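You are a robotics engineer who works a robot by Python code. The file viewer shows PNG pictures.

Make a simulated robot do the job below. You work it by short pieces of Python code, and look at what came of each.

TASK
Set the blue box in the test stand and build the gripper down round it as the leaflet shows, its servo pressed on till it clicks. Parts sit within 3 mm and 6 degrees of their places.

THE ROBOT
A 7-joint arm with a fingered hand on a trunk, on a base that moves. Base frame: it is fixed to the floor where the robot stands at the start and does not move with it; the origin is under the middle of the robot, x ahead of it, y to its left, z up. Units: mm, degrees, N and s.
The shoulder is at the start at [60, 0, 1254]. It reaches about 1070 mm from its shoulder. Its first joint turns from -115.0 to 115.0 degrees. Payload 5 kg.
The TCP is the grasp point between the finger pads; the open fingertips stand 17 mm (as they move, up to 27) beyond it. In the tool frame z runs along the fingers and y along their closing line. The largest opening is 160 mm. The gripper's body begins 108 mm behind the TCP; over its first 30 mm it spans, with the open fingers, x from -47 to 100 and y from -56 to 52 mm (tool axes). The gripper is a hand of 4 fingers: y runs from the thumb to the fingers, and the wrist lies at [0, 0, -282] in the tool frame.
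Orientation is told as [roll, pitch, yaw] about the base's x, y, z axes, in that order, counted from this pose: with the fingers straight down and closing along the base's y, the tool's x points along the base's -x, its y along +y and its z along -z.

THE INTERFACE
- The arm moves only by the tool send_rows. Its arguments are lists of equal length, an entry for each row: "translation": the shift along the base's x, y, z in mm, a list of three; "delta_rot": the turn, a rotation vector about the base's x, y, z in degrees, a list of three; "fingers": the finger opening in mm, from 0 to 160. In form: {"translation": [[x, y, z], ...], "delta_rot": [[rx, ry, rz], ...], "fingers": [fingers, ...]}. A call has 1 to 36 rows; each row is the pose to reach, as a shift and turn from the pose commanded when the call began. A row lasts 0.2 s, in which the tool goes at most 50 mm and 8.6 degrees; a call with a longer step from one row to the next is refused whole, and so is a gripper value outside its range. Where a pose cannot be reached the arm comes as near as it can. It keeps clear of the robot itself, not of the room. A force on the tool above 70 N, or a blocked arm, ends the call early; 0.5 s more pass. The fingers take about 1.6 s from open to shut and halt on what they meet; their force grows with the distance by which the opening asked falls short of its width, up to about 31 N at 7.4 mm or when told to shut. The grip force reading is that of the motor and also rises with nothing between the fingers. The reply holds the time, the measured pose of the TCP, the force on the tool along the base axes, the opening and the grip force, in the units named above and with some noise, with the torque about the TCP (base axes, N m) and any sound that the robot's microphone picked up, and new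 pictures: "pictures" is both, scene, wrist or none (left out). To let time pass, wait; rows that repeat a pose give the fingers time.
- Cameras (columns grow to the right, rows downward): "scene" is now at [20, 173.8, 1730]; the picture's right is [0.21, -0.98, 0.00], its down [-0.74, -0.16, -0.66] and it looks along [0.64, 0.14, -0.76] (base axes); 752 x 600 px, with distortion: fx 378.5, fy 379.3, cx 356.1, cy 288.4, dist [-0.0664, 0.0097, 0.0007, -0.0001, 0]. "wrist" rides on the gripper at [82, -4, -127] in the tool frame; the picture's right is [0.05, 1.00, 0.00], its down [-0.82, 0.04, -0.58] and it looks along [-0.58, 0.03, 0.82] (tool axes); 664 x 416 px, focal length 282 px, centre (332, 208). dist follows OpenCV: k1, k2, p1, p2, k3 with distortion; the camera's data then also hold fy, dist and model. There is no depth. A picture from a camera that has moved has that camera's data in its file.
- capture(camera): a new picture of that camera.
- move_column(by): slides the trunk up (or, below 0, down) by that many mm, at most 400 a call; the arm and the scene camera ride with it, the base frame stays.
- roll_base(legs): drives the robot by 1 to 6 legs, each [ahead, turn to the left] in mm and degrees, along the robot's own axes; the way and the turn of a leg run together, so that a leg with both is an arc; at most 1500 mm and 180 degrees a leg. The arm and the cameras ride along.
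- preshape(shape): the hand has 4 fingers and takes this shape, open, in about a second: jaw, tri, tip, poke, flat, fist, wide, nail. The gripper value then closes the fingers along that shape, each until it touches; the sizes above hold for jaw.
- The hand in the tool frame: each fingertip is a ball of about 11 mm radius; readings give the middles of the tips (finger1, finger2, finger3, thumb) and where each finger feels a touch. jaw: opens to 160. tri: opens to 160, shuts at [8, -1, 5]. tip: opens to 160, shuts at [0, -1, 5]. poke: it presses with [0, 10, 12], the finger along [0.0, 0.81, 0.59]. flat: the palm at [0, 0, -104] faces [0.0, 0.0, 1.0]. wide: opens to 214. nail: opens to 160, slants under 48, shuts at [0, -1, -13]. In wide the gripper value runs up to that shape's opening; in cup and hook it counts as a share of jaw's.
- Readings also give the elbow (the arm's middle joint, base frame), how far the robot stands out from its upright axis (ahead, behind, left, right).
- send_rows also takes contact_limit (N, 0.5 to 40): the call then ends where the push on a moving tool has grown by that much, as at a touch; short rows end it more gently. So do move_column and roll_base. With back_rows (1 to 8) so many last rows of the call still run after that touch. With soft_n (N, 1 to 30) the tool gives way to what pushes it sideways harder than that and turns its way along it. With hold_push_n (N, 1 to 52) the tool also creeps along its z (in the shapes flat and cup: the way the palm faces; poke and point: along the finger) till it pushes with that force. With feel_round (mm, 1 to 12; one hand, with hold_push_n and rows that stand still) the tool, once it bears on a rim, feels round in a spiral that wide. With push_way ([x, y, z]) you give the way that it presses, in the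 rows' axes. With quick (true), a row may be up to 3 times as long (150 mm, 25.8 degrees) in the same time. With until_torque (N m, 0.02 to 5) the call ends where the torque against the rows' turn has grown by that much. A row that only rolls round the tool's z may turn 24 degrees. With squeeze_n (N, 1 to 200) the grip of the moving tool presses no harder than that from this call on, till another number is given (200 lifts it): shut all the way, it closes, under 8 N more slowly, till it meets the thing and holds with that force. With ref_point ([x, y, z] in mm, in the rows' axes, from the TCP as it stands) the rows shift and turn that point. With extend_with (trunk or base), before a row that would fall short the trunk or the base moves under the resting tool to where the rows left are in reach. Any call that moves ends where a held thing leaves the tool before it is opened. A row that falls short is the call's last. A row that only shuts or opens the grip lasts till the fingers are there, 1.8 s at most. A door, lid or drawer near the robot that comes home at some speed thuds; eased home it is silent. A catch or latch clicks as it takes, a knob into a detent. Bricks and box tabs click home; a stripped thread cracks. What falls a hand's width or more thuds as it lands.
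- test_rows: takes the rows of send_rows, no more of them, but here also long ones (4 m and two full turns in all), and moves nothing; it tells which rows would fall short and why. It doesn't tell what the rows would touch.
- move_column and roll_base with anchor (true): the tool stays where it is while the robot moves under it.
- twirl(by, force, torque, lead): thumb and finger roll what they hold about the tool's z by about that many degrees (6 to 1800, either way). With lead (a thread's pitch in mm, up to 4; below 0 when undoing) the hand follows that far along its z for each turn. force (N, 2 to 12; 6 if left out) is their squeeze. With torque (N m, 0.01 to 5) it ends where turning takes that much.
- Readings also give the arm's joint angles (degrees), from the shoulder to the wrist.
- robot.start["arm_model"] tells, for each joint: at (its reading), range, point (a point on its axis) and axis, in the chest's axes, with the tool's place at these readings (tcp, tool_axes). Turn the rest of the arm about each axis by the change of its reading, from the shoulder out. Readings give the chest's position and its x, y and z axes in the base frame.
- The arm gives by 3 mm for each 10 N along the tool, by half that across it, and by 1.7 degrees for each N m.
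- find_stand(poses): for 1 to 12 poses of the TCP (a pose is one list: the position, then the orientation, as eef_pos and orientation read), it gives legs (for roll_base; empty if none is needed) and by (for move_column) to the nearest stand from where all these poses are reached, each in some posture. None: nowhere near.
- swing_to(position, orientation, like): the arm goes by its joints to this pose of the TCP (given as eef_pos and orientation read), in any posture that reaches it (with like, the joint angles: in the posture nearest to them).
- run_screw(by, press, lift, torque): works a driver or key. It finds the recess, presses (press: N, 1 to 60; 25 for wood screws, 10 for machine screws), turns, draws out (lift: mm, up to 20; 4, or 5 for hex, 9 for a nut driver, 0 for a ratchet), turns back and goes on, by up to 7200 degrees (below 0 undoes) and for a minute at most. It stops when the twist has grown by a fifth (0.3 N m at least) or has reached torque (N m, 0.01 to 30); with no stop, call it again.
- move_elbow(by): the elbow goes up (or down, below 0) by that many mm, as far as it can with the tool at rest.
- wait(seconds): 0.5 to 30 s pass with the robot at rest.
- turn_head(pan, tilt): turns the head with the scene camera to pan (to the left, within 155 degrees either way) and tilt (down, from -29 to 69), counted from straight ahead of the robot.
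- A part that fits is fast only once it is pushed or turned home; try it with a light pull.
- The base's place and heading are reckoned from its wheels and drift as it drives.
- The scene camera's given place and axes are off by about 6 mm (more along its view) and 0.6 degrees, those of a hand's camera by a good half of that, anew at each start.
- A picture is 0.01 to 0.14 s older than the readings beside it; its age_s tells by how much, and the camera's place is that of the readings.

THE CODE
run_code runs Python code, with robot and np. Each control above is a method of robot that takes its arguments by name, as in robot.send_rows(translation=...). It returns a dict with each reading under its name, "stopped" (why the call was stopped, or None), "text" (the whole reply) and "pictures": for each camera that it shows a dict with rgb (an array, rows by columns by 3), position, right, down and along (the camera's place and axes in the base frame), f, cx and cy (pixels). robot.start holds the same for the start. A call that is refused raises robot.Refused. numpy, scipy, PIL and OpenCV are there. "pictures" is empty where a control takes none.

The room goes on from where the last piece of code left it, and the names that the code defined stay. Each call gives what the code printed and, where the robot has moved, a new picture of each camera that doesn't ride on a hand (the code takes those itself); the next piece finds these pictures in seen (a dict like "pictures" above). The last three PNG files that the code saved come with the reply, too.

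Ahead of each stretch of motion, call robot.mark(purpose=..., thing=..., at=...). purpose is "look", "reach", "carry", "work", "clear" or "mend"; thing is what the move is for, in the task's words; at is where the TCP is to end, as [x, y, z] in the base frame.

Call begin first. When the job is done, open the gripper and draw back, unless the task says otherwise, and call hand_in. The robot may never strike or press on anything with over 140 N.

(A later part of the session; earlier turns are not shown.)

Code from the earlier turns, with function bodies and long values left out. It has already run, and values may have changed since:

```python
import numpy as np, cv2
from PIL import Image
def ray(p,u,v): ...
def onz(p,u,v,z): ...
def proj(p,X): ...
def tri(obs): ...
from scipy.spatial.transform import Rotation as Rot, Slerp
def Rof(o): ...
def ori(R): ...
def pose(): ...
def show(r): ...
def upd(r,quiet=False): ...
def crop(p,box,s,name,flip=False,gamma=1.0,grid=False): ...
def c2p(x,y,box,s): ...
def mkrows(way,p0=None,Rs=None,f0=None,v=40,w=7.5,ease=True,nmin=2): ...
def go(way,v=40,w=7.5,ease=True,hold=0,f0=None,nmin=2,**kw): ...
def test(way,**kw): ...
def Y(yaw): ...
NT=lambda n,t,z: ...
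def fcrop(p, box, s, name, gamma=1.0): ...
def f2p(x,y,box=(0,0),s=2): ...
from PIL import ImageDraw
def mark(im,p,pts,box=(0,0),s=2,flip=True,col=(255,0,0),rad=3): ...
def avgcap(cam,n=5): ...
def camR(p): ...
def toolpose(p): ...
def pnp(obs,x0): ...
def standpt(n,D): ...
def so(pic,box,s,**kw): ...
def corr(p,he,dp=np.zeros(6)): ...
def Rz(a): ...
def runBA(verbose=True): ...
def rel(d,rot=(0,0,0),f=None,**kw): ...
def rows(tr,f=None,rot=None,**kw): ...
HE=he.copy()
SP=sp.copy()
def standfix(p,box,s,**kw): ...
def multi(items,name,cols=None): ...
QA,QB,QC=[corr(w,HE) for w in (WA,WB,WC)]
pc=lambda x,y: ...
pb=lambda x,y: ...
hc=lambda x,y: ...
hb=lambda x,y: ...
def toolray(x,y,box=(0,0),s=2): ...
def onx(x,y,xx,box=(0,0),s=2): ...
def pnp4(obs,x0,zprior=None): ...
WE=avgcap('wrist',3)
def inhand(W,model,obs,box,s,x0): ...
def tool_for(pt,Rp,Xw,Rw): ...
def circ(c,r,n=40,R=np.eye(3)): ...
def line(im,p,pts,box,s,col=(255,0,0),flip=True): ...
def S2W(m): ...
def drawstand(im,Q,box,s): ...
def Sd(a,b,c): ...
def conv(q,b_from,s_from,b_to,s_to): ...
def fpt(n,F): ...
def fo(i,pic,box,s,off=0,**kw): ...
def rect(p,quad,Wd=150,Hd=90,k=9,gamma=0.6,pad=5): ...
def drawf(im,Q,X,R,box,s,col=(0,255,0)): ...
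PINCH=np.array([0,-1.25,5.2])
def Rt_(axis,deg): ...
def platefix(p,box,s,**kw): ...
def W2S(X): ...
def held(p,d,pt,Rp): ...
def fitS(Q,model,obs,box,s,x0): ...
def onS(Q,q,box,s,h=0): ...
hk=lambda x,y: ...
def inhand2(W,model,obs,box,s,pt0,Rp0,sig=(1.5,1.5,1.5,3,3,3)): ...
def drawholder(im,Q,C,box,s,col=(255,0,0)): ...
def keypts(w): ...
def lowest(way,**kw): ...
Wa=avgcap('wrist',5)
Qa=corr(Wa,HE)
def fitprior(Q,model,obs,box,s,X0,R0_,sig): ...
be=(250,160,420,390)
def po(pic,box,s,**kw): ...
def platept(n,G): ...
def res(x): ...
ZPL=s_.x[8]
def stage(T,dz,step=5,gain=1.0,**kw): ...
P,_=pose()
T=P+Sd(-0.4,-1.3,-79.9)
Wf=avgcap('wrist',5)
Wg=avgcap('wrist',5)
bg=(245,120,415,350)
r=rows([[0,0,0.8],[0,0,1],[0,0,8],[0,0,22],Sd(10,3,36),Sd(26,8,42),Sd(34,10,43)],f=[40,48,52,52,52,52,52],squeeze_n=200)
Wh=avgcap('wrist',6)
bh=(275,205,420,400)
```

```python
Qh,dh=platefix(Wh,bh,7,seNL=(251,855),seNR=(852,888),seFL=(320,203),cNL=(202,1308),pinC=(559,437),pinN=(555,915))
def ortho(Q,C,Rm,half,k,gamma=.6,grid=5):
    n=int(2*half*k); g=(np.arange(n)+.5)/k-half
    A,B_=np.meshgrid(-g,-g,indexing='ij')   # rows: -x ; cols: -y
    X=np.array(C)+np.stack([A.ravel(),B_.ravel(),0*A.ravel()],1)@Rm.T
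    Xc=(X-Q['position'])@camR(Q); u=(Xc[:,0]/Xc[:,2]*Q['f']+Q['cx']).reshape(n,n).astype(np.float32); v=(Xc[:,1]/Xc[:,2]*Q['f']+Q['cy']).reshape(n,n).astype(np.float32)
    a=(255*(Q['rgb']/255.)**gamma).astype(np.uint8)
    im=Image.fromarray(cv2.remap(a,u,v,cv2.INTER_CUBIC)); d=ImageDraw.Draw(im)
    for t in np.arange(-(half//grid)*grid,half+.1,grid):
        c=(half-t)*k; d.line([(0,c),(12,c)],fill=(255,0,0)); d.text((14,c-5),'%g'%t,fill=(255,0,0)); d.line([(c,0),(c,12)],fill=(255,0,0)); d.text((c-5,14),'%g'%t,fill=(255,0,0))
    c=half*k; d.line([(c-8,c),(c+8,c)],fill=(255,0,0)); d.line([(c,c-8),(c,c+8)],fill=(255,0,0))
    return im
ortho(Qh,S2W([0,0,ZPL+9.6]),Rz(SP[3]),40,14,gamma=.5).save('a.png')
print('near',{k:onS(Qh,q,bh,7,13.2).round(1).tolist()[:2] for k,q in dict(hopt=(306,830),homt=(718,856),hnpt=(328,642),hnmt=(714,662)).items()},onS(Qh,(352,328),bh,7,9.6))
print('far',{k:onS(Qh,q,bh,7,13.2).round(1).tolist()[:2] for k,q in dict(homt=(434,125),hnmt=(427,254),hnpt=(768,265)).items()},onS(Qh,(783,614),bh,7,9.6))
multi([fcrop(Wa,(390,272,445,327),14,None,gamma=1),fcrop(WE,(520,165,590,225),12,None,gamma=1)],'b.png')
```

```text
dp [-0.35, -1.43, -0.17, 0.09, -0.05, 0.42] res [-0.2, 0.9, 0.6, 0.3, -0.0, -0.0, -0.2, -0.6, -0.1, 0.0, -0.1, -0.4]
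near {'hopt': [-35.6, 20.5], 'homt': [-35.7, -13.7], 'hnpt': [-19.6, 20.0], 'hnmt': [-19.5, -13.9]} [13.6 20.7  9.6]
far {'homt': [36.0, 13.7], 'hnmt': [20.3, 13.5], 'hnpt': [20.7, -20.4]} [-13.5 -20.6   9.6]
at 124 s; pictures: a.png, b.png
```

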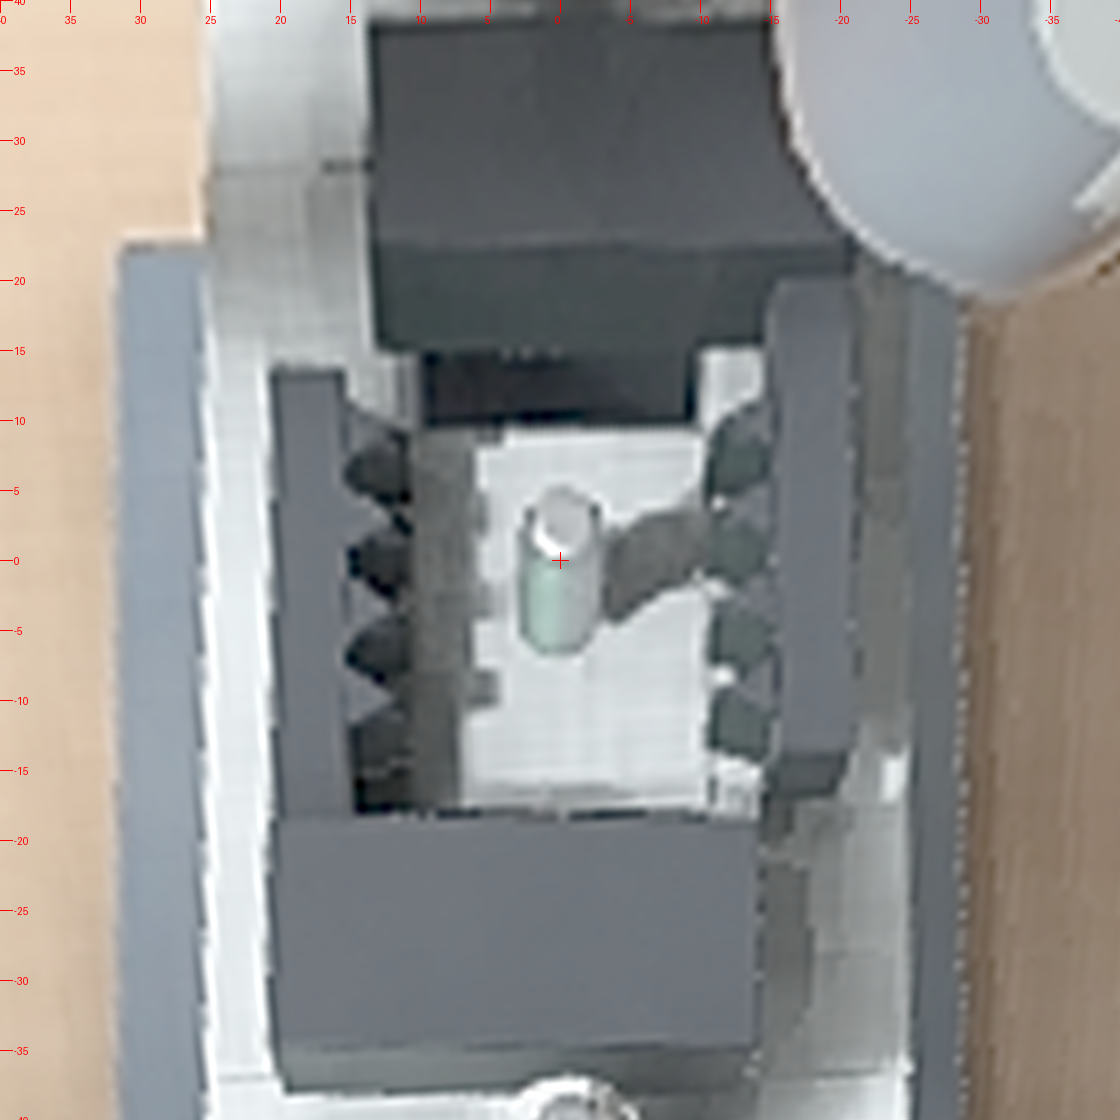

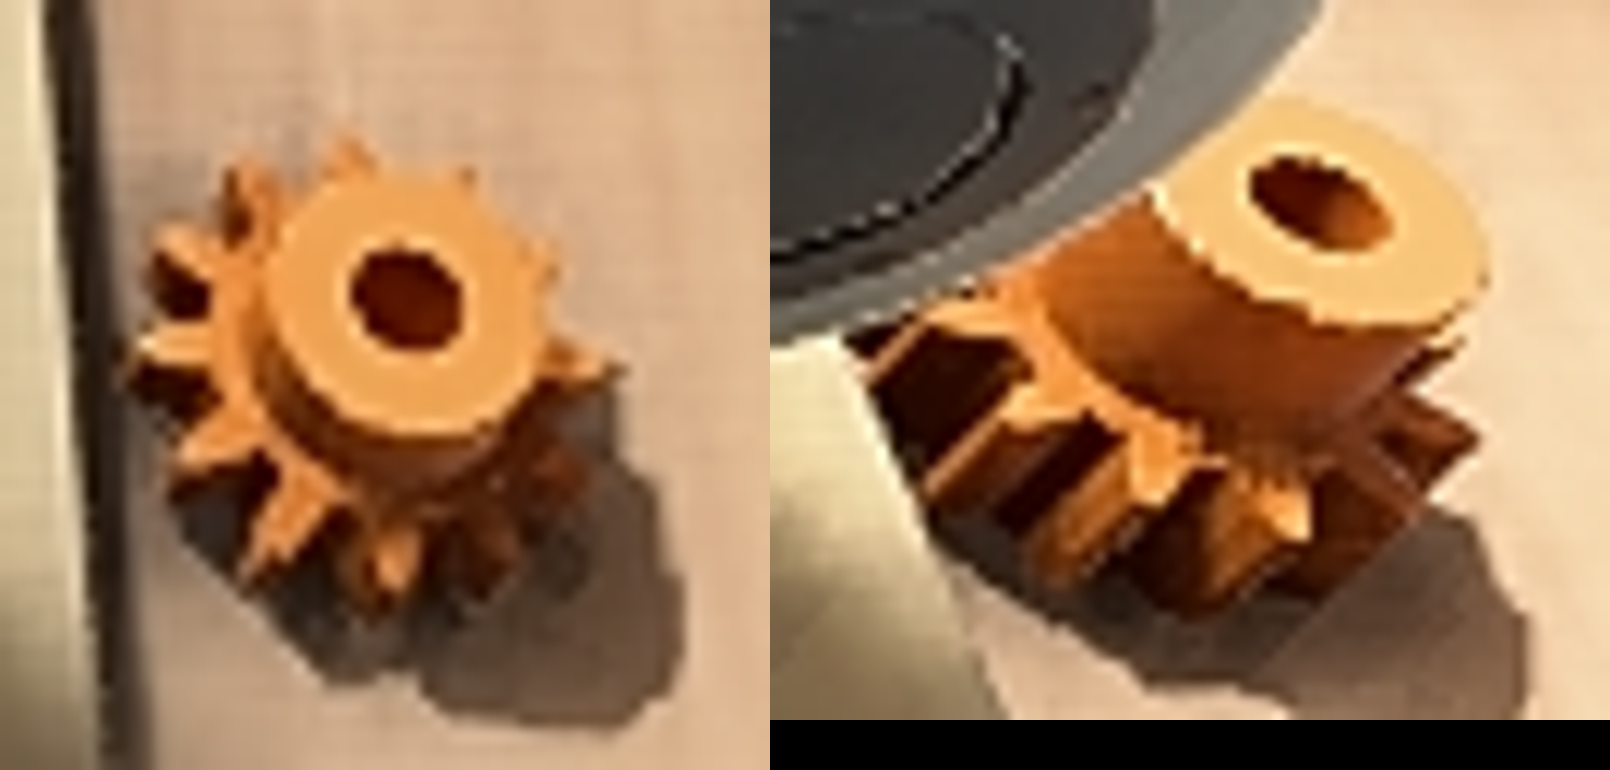

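```python
QE=corr(WE,HE)
ga=lambda x,y:(Qa,*f2p(x,y,(390,272),14)); ge=lambda x,y:(QE,*f2p(x-770,y,(520,165),12))
print('top',tri([ga(406,299),ge(1321,204),hb(1227,315),hk(858,155)]))
GT=tri([ga(406,299),ge(1321,204),hb(1227,315),hk(858,155)])[0]
for n,f_,pts in [('a hub',ga,[(265,295),(548,305),(405,170),(410,436)]),('a bore',ga,[(349,297),(464,301)]),('e hub',ge,[(1150,190),(1490,260),(1380,325)])]:
    c=onz(*({'a':ga(406,299),'e':ge(1321,204)}[n[0]]),GT[2]); print(n,[round(float(np.linalg.norm(onz(*f_(*q),GT[2])-c)),1) for q in pts])
ca=onz(*ga(406,299),GT[2]); ce=onz(*ge(1321,204),GT[2])
for h in (8,10,12,14):
    print(h,[ (round(float(np.linalg.norm((onz(*ga(*q),GT[2]-h)-ca)[:2])),1),round(float(np.degrees(np.arctan2(*(onz(*ga(*q),GT[2]-h)-ca)[[1,0]]))%30),1)) for q in [(345,135),(238,160),(160,232),(135,346),(178,458),(272,556),(388,585),(612,368),(550,245)]])
    print('  ',[ (round(float(np.linalg.norm((onz(*ge(*q),GT[2]-h)-ce)[:2])),1),round(float(np.degrees(np.arctan2(*(onz(*ge(*q),GT[2]-h)-ce)[[1,0]]))%30),1)) for q in [(925,312),(1010,418),(1155,500),(1305,537),(1475,440)]])
for h in (18,20,22,24):
    print('base',h,[round(float(np.linalg.norm((onz(*ge(*q),GT[2]-h)-ce)[:2])),1) for q in [(862,378),(932,498),(1052,580),(1200,615)]])
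```

```text
top (array([542.3, 446.2, 759. ]), [0.8, 1.2, 1.9, 0.6])
a hub [8.2, 8.2, 7.9, 8.0]
a bore [3.3, 3.3]
e hub [8.3, 7.7, 8.0]
8 [(12.9, 9.1), (13.3, 10.0), (14.1, 9.7), (14.7, 9.5), (14.7, 6.7), (15.0, 5.5), (14.3, 1.6), (13.6, 2.0), (12.7, 6.5)]
   [(16.0, 11.4), (16.3, 7.3), (15.9, 3.7), (15.6, 29.0), (12.8, 22.7)]
10 [(13.7, 7.1), (13.7, 6.9), (14.1, 6.5), (14.3, 7.0), (14.1, 5.4), (14.4, 5.7), (13.8, 3.3), (14.1, 4.7), (13.5, 7.9)]
   [(14.2, 5.3), (14.1, 5.4), (13.7, 6.6), (14.0, 5.9), (13.4, 3.7)]
12 [(14.4, 5.3), (14.2, 4.0), (14.2, 3.3), (14.0, 4.4), (13.5, 3.9), (13.7, 6.0), (13.2, 5.1), (14.7, 7.3), (14.3, 9.2)]
   [(12.7, 27.5), (11.8, 2.7), (11.6, 10.6), (12.6, 14.4), (14.5, 13.3)]
14 [(15.2, 3.6), (14.7, 1.3), (14.3, 0.1), (13.7, 1.6), (12.9, 2.3), (13.0, 6.2), (12.7, 7.1), (15.3, 9.7), (15.2, 10.3)]
   [(11.4, 17.9), (9.6, 28.8), (9.5, 16.3), (11.6, 24.7), (15.9, 21.4)]
base 18 [12.8, 13.3, 13.6, 13.5]
base 20 [11.6, 11.1, 11.5, 12.2]
base 22 [10.7, 9.0, 9.5, 11.2]
base 24 [10.3, 7.0, 7.6, 10.6]
at 124 s; pictures: none, as the robot has not moved
```

```python
print('mouse',[onz(QB,*f2p(*q),z).round().tolist() for q,z in [((686,215),755),((715,258),748),((770,240),748),((828,205),750),((790,172),765),((740,200),778)]])
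print('laptop corner',onz(QB,*f2p(660,192),750))
Rg4=Y(64.5); Pg4=GT+[0,0,0.5]-Rg4@PINCH; print(Pg4)
for k,v in keypts(16).items(): print(k,Pg4+Rg4@np.array(v))
wg=[([640,200,890],Y(50),46),(Pg4+[15,-35,95],Y(62),40),(Pg4+[0,0,70],Rg4,38),(Pg4+[0,0,32],Rg4,36)]
test(wg+[(Pg4,Rg4,30)])
```

```text
mouse [[481.0, 534.0, 755.0], [506.0, 501.0, 748.0], [541.0, 526.0, 748.0], [580.0, 571.0, 750.0], [549.0, 584.0, 765.0], [518.0, 524.0, 778.0]]
laptop corner [456.4 565.2 750. ]
[541.1 446.7 764.7]
f1 [416.3 473.  778.7]
f3 [442.1 527.2 778.7]
f2 [524.  454.9 758.7]
th [560.1 437.7 760.7]
cam [498.1 356.4 872.7]
every row is in reach
fingertips at the last pose, as now bent (base frame): [[415.0, 472.0, 782.0], [508.0, 461.0, 761.0], [441.0, 526.0, 782.0], [575.0, 429.0, 763.0]]
at 124 s; pictures: scene
```

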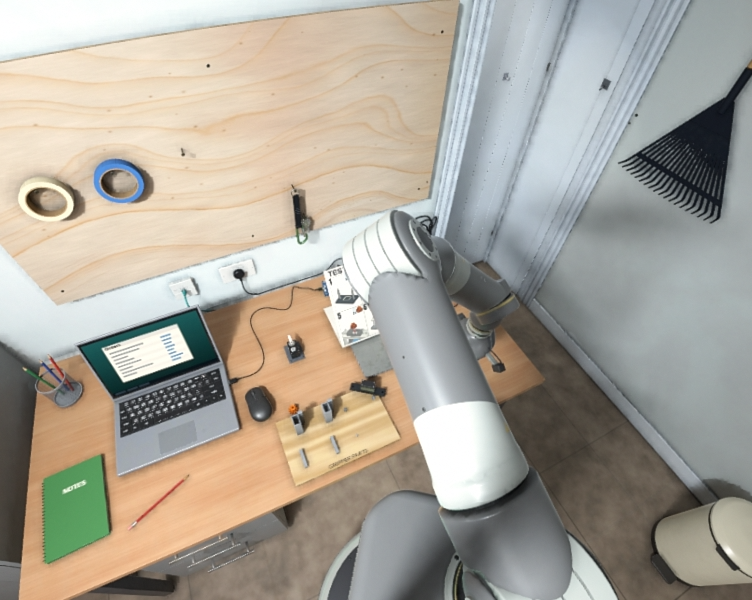

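```python
robot.mark(purpose='reach',thing='orange gear',at=Pg4.round().tolist())
r=go(wg,v=38)
Wi=avgcap('wrist',6); Qi=corr(Wi,HE)
fcrop(Wi,(0,0,664,416),2,'a.png',gamma=.9)
bi=(280,200,380,300); fcrop(Wi,bi,10,'b.png')
```

```text
t 127.3 pos [540.2, 443.9, 799.2] ori [0.0, -0.1, 64.3] F [-0.4, 0.1, 0.6] M [0.04, 0.0, -0.01] w 37.1 gf 0.1 stop None
at 127 s; pictures: scene, a.png, b.png
```

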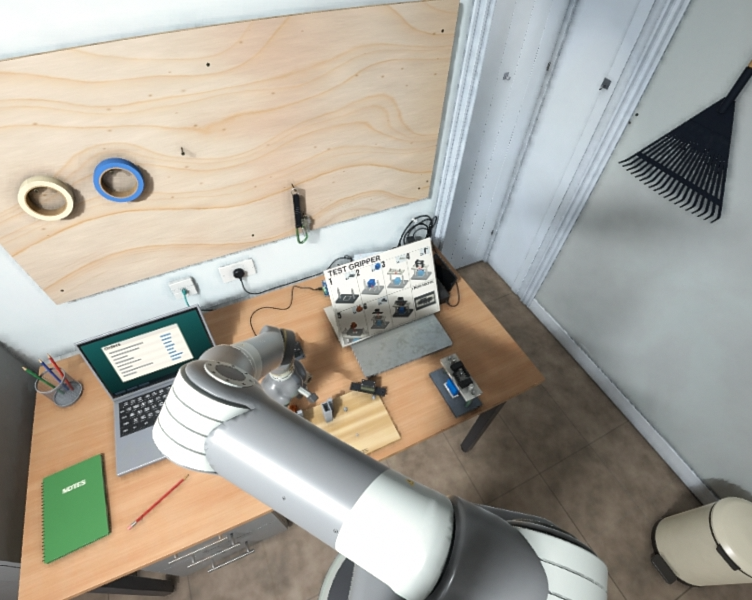

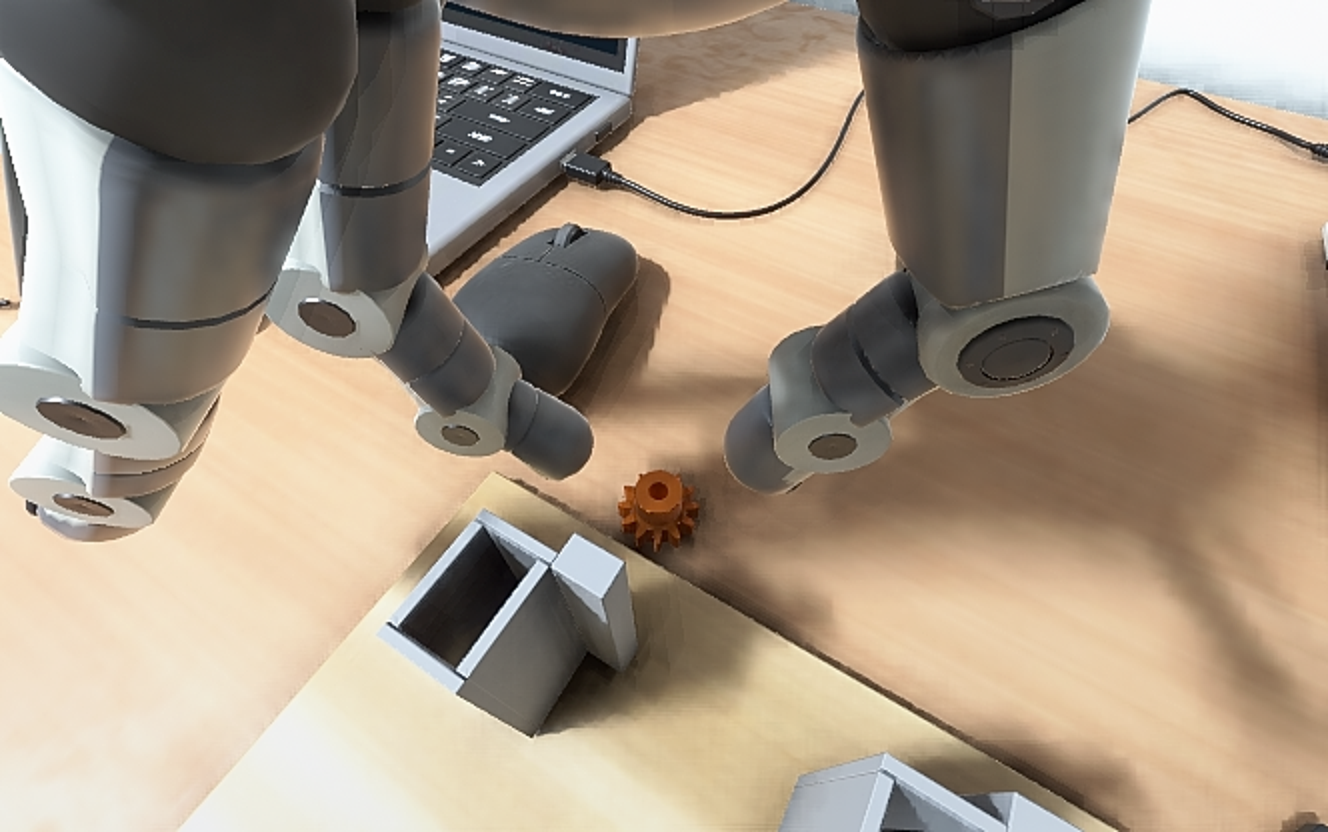

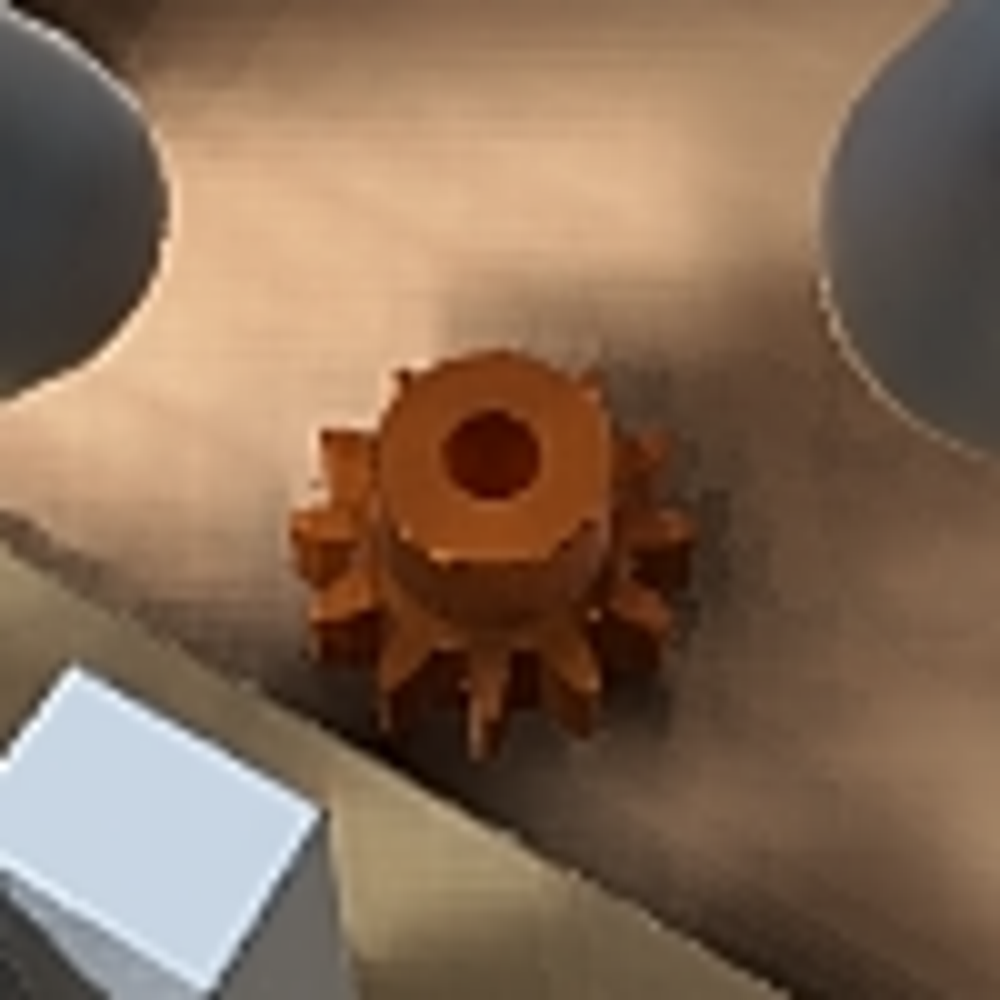

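```python
G=onz(Qi,*f2p(493,455,bi,10),759); print(G,[round(float(np.linalg.norm(onz(Qi,*f2p(*q,bi,10),759)-G)),1) for q in [(378,450),(610,460)]])
print([(round(float(np.linalg.norm((onz(Qi,*f2p(*q,bi,10),749)-G)[:2])),1),round(float(np.degrees(np.arctan2(*(onz(Qi,*f2p(*q,bi,10),749)-G)[[1,0]]))%30),1)) for q in [(290,520),(695,528),(312,612),(670,625),(385,688),(595,692),(483,718),(322,432),(667,440)]])
Pt,Rt=toolpose(Wi); d=G+[0,0,8]-Rg4@PINCH-Pt; print(d)
P,R=pose(); r=go([(P+d,Rg4,24)],v=9,hold=1)
Wj=avgcap('wrist',6); Qj=corr(Wj,HE)
bj=(280,180,380,280); fcrop(Wj,bj,10,'b.png',gamma=.7)
```

```text
[541.6 445.8 759. ] [7.6, 7.7]
[(14.1, 6.5), (13.9, 5.3), (14.0, 5.7), (14.1, 4.6), (14.1, 6.5), (14.1, 5.8), (14.2, 4.5), (14.0, 7.3), (13.7, 4.8)]
[  0.5   2.5 -26.6]
t 128.7 pos [540.6, 447.2, 771.9] ori [0.1, 0.0, 64.7] F [-0.3, 0.5, 0.4] M [0.0, 0.04, 0.0] w 23.4 gf 0.1 stop None
at 129 s; pictures: scene, b.png
```

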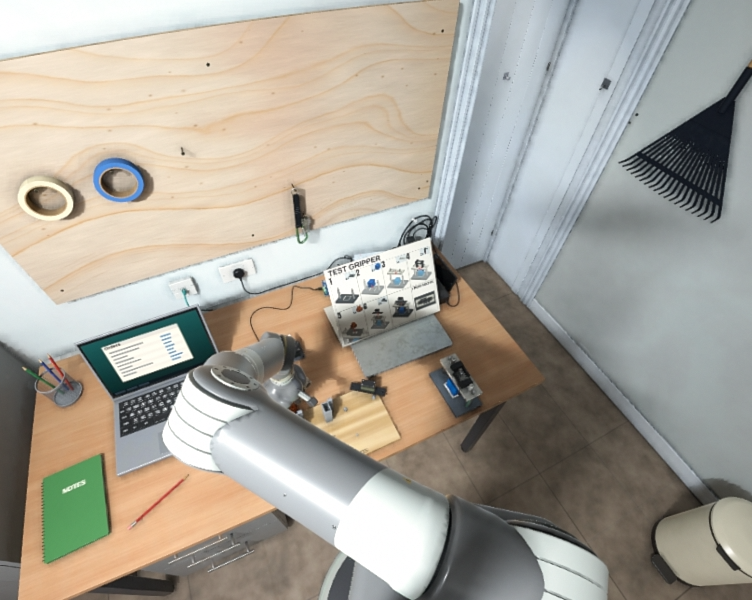

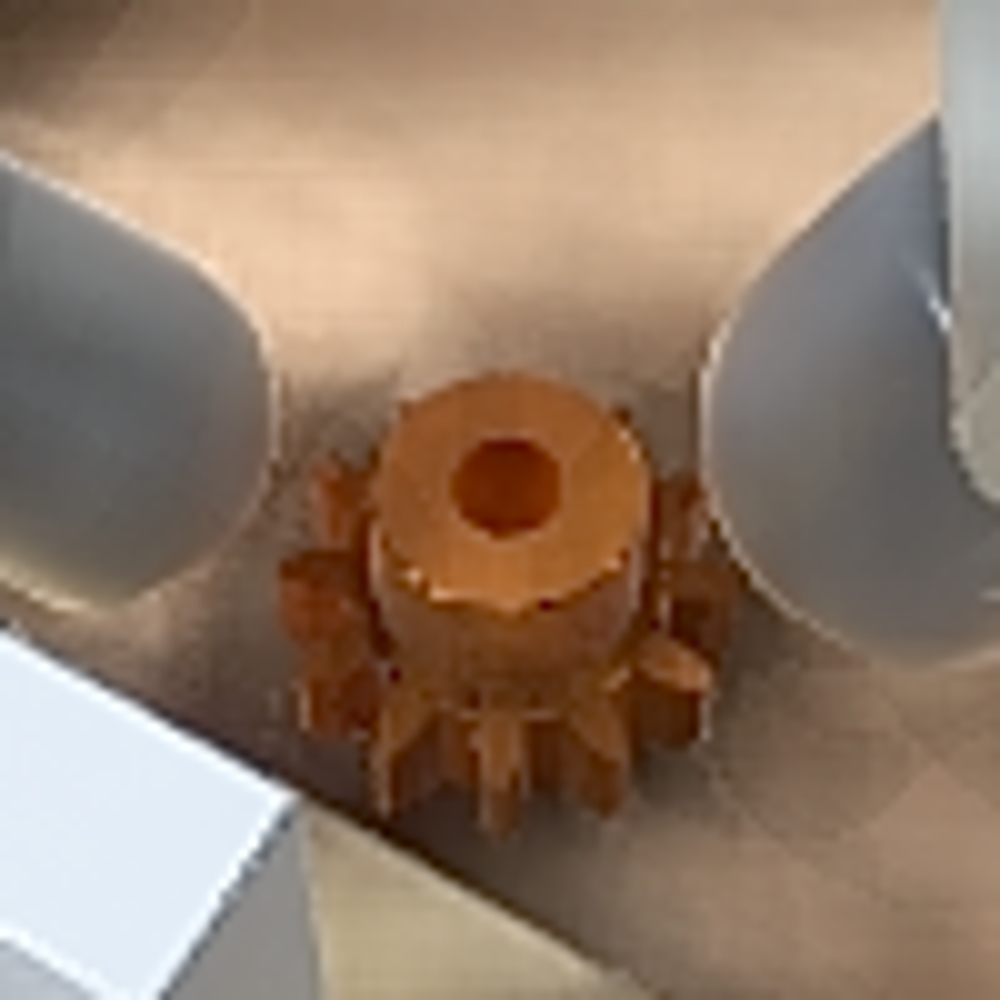

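```python
G2=onz(Qj,*f2p(506,487,bj,10),759); Pt,Rt=toolpose(Wj); loc=Rt.T@(G2-Pt)-PINCH; print(loc)
d=Rt@np.array([loc[0],loc[1],0]); d[2]=0
r=rows([d*.7+[0,0,-z] for z in (2.5,5,7,8.5,10,11.5,13,14.5)],contact_limit=2.5); print(r['fingertips'],r.get('touch'))
Wk=avgcap('wrist',4); fcrop(Wk,bj,10,'b.png',gamma=.7)
```

```text
[ 0.3 -0.5  8.2]
t 130.4 pos [541.9, 447.4, 764.9] ori [0.0, 0.0, 64.6] F [0.6, 0.5, -0.5] M [0.01, 0.01, -0.01] w 23.5 gf 0.1 stop stopped in row 6: the force on the tool changed by as much as was asked; the commanded pose now lies on the row's line, as far along as the tool got
[[30.3, 124.5, -15.2], [0.3, 22.0, 6.3], [-29.9, 123.2, -14.5], [0.4, -23.4, 3.6]] [None, [6.4, 26.2, 15.1], None, None]
at 130 s; pictures: scene, b.png
```

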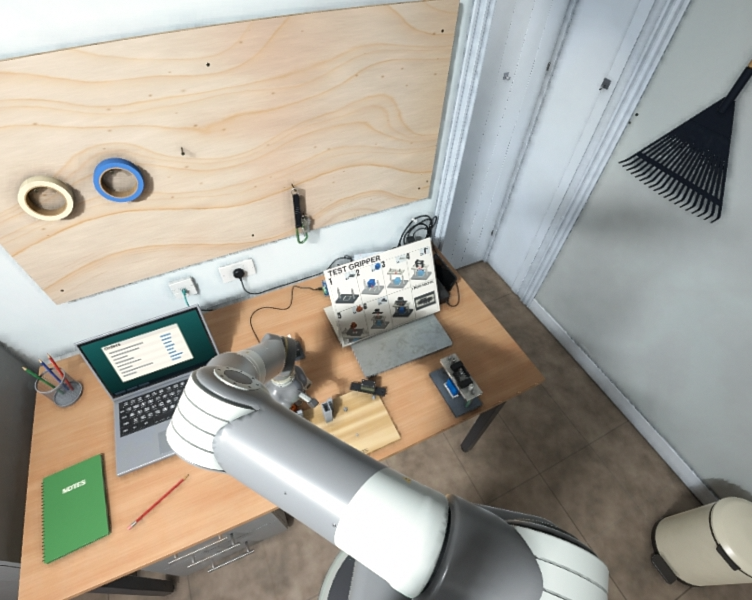

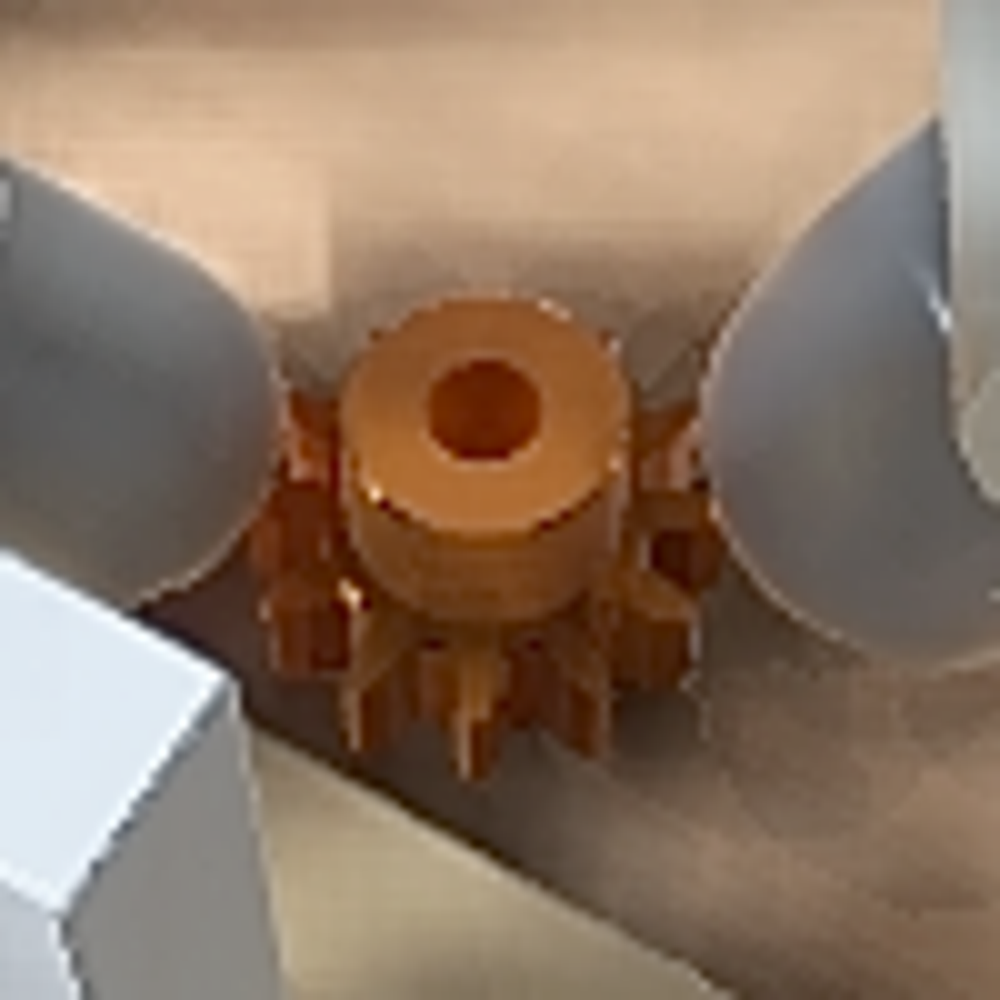

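```python
P,R=pose(); rv=R[:,0]*(-1.8)
print('thumb dz',(Rot.from_rotvec(rv,degrees=True).apply(-23*R[:,1]))[2])
r=rows([[0,0,-0.6]],rot=[rv],squeeze_n=5)
r=rows([[0,0,0]],f=[0],squeeze_n=5); print(r['fingertips'],r.get('touch'))
Wl=avgcap('wrist',2); i1=fcrop(Wl,bj,9,None,gamma=.7)
robot.mark(purpose='carry',thing='orange gear',at=[701,-1,853])
if 8<r['gripper_width']<18:
    r=rows([[0,0,3],[0,0,9],[0,0,18],[0,0,28]]); print(r['fingertips'],r.get('touch'))
Wm=avgcap('wrist',5); multi([i1,fcrop(Wm,bj,9,None,gamma=.7)],'b.png')
```

```text
thumb dz -0.7224474587969507
t 131.3 pos [541.9, 447.6, 764.7] ori [1.6, -0.3, 64.7] F [1.0, 0.4, 1.1] M [0.03, 0.03, -0.03] w 24.1 gf 0.1 stop None
t 132.4 pos [541.5, 447.3, 764.7] ori [1.6, -0.2, 64.7] F [-0.4, 0.5, 2.6] M [0.01, -0.01, -0.01] w 16.4 gf 4.9 stop None
[[30.3, 113.7, -7.3], [-0.3, 16.1, 5.1], [-30.1, 113.9, -6.1], [0.1, -19.8, 2.6]] [None, [0.1, 10.0, 10.5], None, [-1.3, -11.0, 7.0]]
t 133.7 pos [541.8, 446.7, 789.4] ori [1.6, -0.2, 64.7] F [0.3, 1.5, 0.1] M [-0.02, -0.02, 0.0] w 15.7 gf 5.3 stop None
[[30.1, 99.5, 1.2], [-0.3, 16.1, 5.1], [-30.0, 106.0, 0.0], [-0.2, -18.6, 3.4]] [None, [-0.3, 10.0, 8.3], None, [-1.2, -10.6, 6.5]]
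at 134 s; pictures: scene, b.png
```

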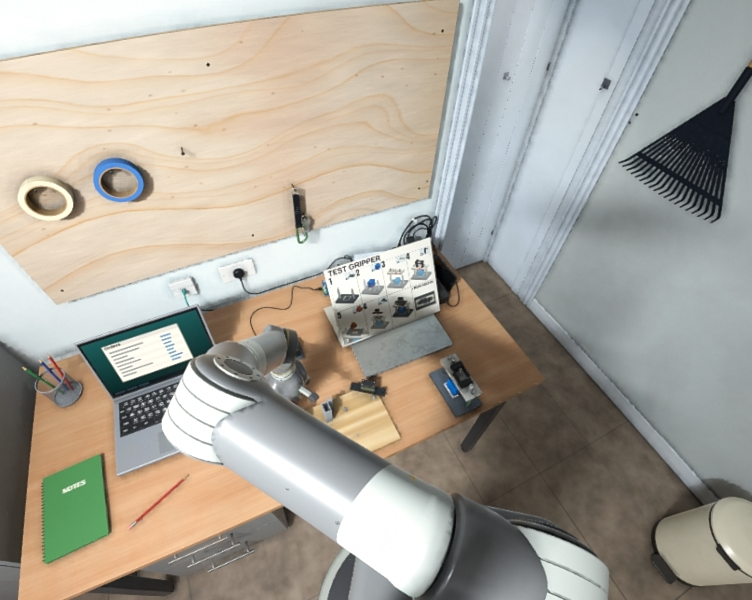

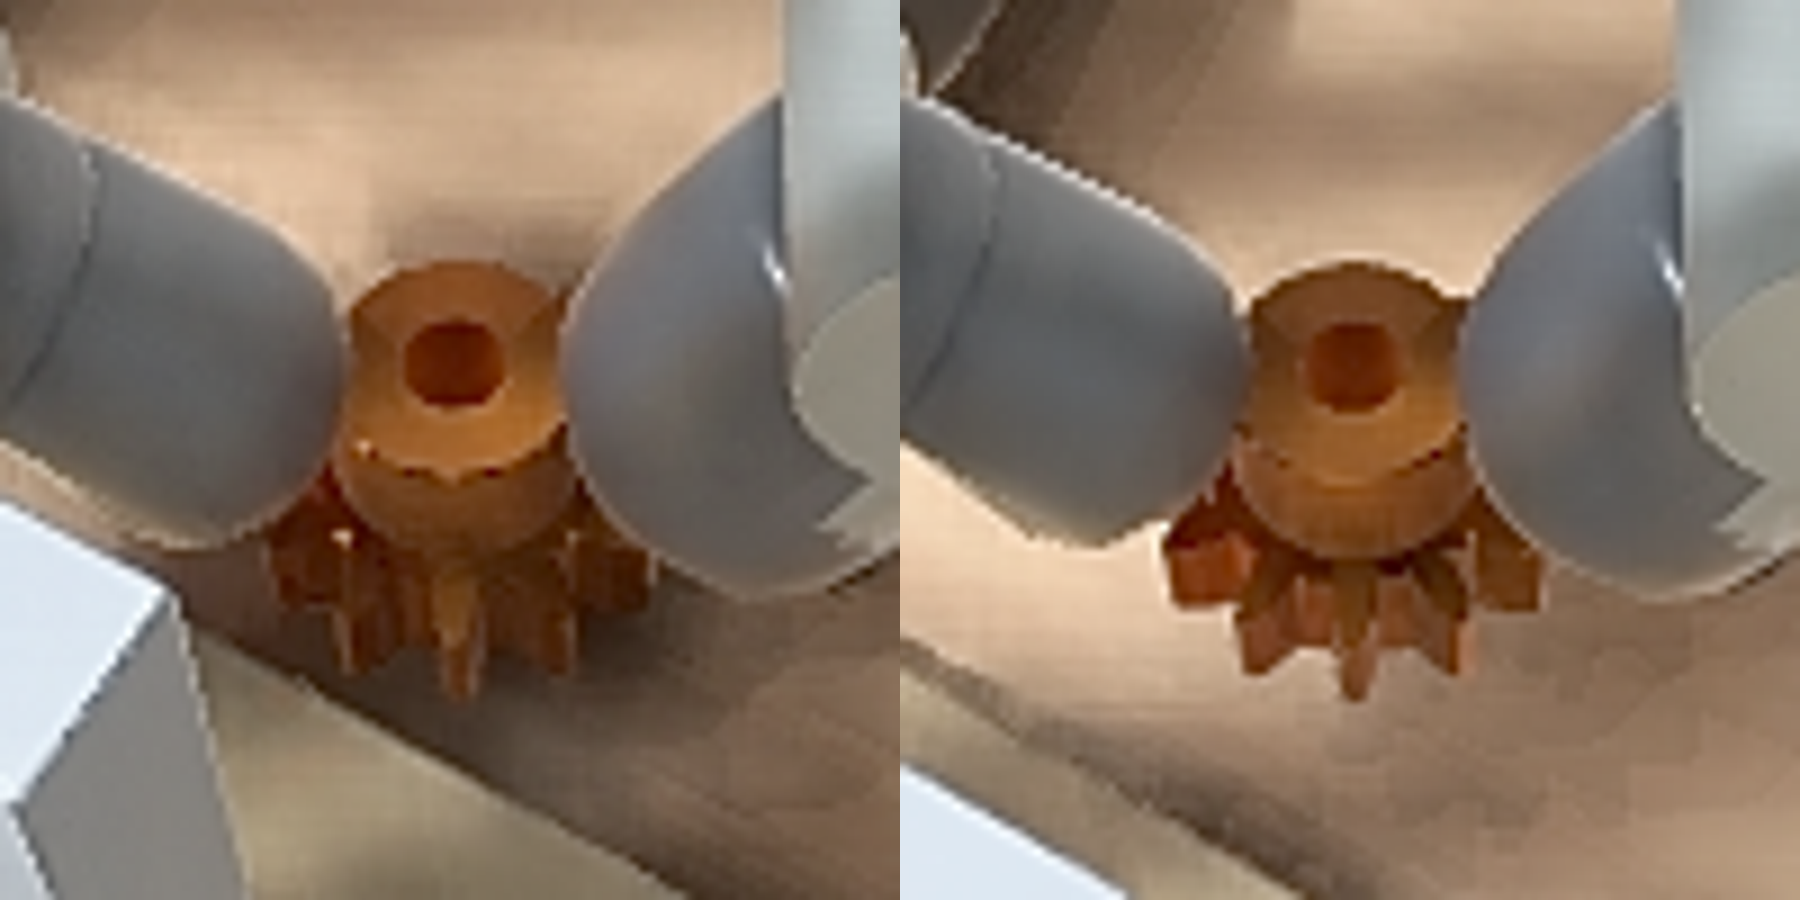

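```python
GM={'top':(0,0,17.5)}
for k in range(-3,4):
    a=np.radians(30*k); GM['b%d'%k]=(14*np.cos(a),14*np.sin(a),0); GM['t%d'%k]=(14*np.cos(a),14*np.sin(a),7.7)
Pt,Rt=toolpose(Wl)
pt0=Rt.T@(np.r_[Pt[:2]+(Rt@PINCH)[:2],741.5]-Pt); Rp0=Rt.T@Rz(65.7+180)
og_={'top':(454,366),'b0':(455,698),'b1':(559,674),'b-1':(352,672),'b2':(639,611),'b-2':(275,607),'t2':(643,554),'t-2':(264,547)}
ptGe,RGe=inhand2(Wm,GM,og_,bj,9,pt0,Rp0,sig=(1.5,1.5,.8,2,2,6)); print(ptGe)
Pt,Rt=toolpose(Wm); print(Rot.from_matrix(Rt@RGe).as_euler('xyz',degrees=True),ori(Rt))
Pg,Rg=tool_for(ptGe,RGe,S2W([0,0,ZPL+15.5+14]),Rz(SP[3]+180+1.0)); print(Pg,ori(Rg))
P,R=pose()
wq=[(P+[3,0,50],R,0),(P+[25,-40,95],R,0),([660,110,905],Y(44),0),(Pg+[-6,14,18],Rg,0),(Pg,Rg,0)]
r=go(wq,v=34)
Wn=avgcap('wrist',6); bn=(260,170,410,370); fcrop(Wn,bn,7,'b.png',gamma=.6)
```

```text
in hand change [ 0.2 -0.3  0.9 -0.2  1.  -0.3] rms px 0.36
[ 0.2 -2.  23.3]
[  -0.2   -1.  -114. ] [ 1.7 -0.2 64.7]
[701.   -0.5 882.7] [ 1.5 -1.1 36.7]
t 137.8 pos [700.9, -2.6, 883.2] ori [1.6, -0.9, 36.8] F [0.2, 0.0, 0.2] M [0.01, -0.02, 0.0] w 15.7 gf 5.0 stop None
at 138 s; pictures: scene, b.png
```

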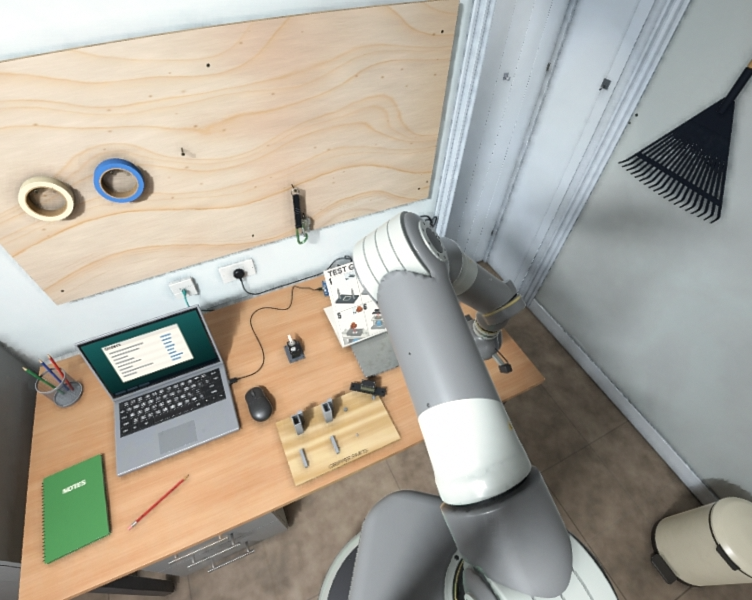

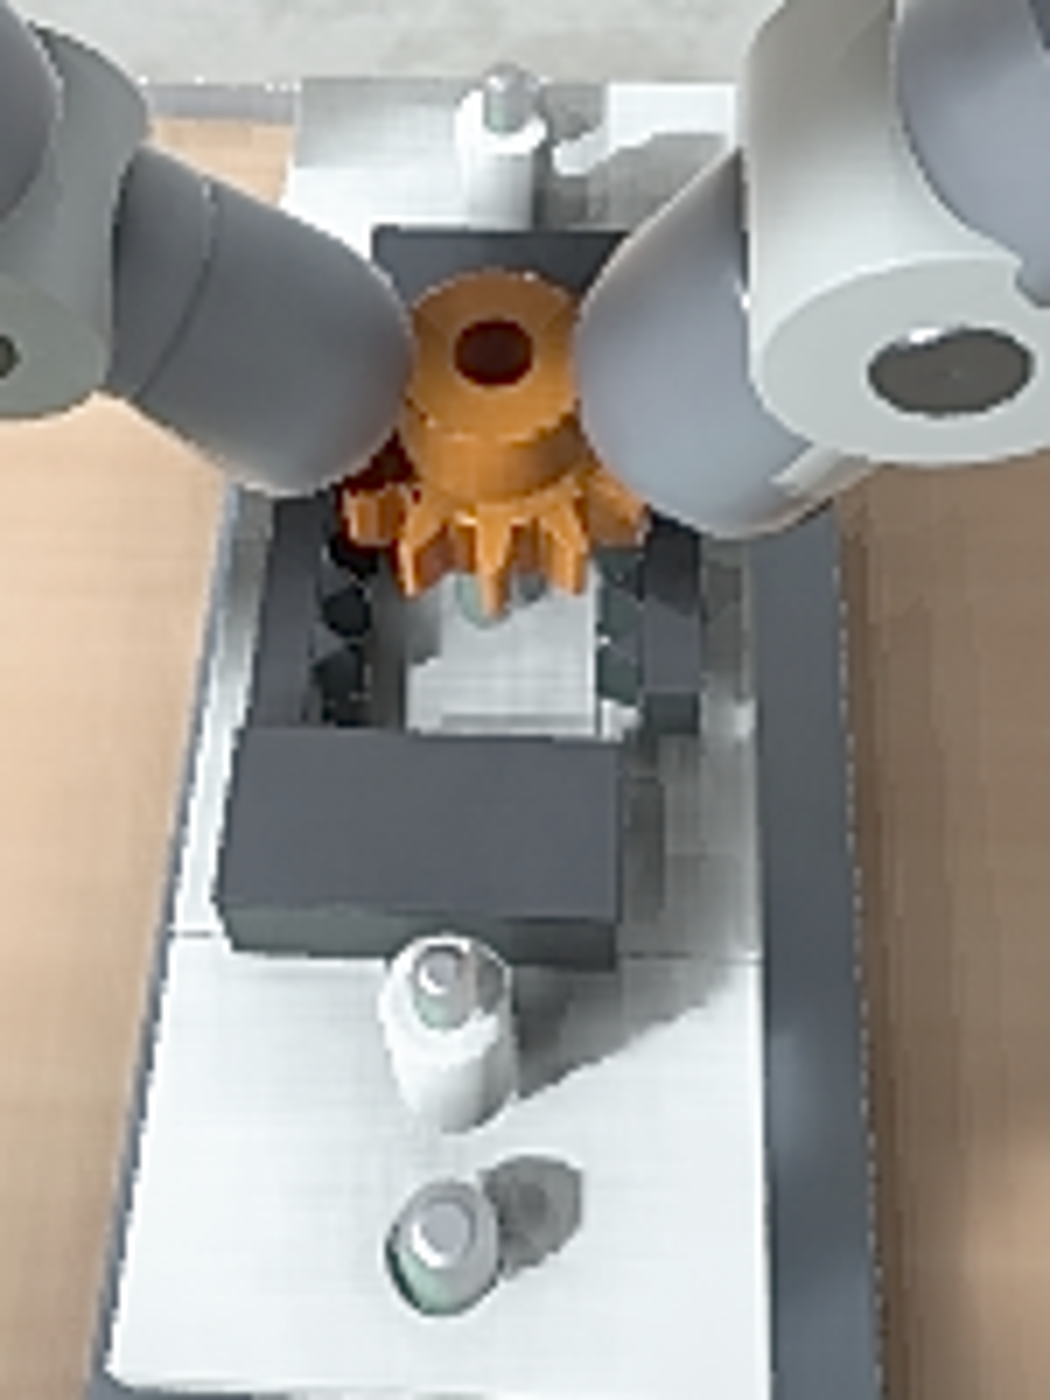

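```python
Qn,dn=platefix(Wn,bn,7,seNL=(175,932),seNR=(762,959),cNL=(106,1371),cFL=(302,77),pinN=(437,968),pinF=(507,74))
gn={'top':(492,353),'b0':(493,613),'b1':(578,593),'b-1':(412,593),'b2':(640,544),'b-2':(353,540)}
ptGe,RGe=inhand2(Wn,GM,gn,bn,7,ptGe,RGe,sig=(.5,.5,.3,1,1,3))
X,R=held(Wn,dn,ptGe,RGe)
```

```text
dp [-0.15, -2.11, 0.64, 0.13, -0.14, 0.37] res [0.2, 0.1, 0.2, 0.0, -0.2, 0.2, -0.2, 0.3, -0.3, -0.6, 0.4, 0.1]
in hand change [-0.1 -0.  -0.   0.2  0.7 -0.2] rms px 0.21
held in stand frame [-2.3 -2.1 30.1] [  -0.1   -0.8 -178.3]
at 138 s; pictures: none, as the robot has not moved
```

```python
d=Sd(2.0,1.8,0)
r=rows([d+[0,0,-z] for z in (3,7,10,11.5)])
Wo=avgcap('wrist',6); bo=(260,150,410,370); fcrop(Wo,bo,6.5,'b.png',gamma=.6)
```

```text
t 138.8 pos [700.4, 2.4, 872.0] ori [1.6, -0.8, 36.9] F [-0.8, 0.7, -1.1] M [0.01, 0.02, 0.04] w 15.7 gf 5.1 stop None
at 139 s; pictures: scene, b.png
```

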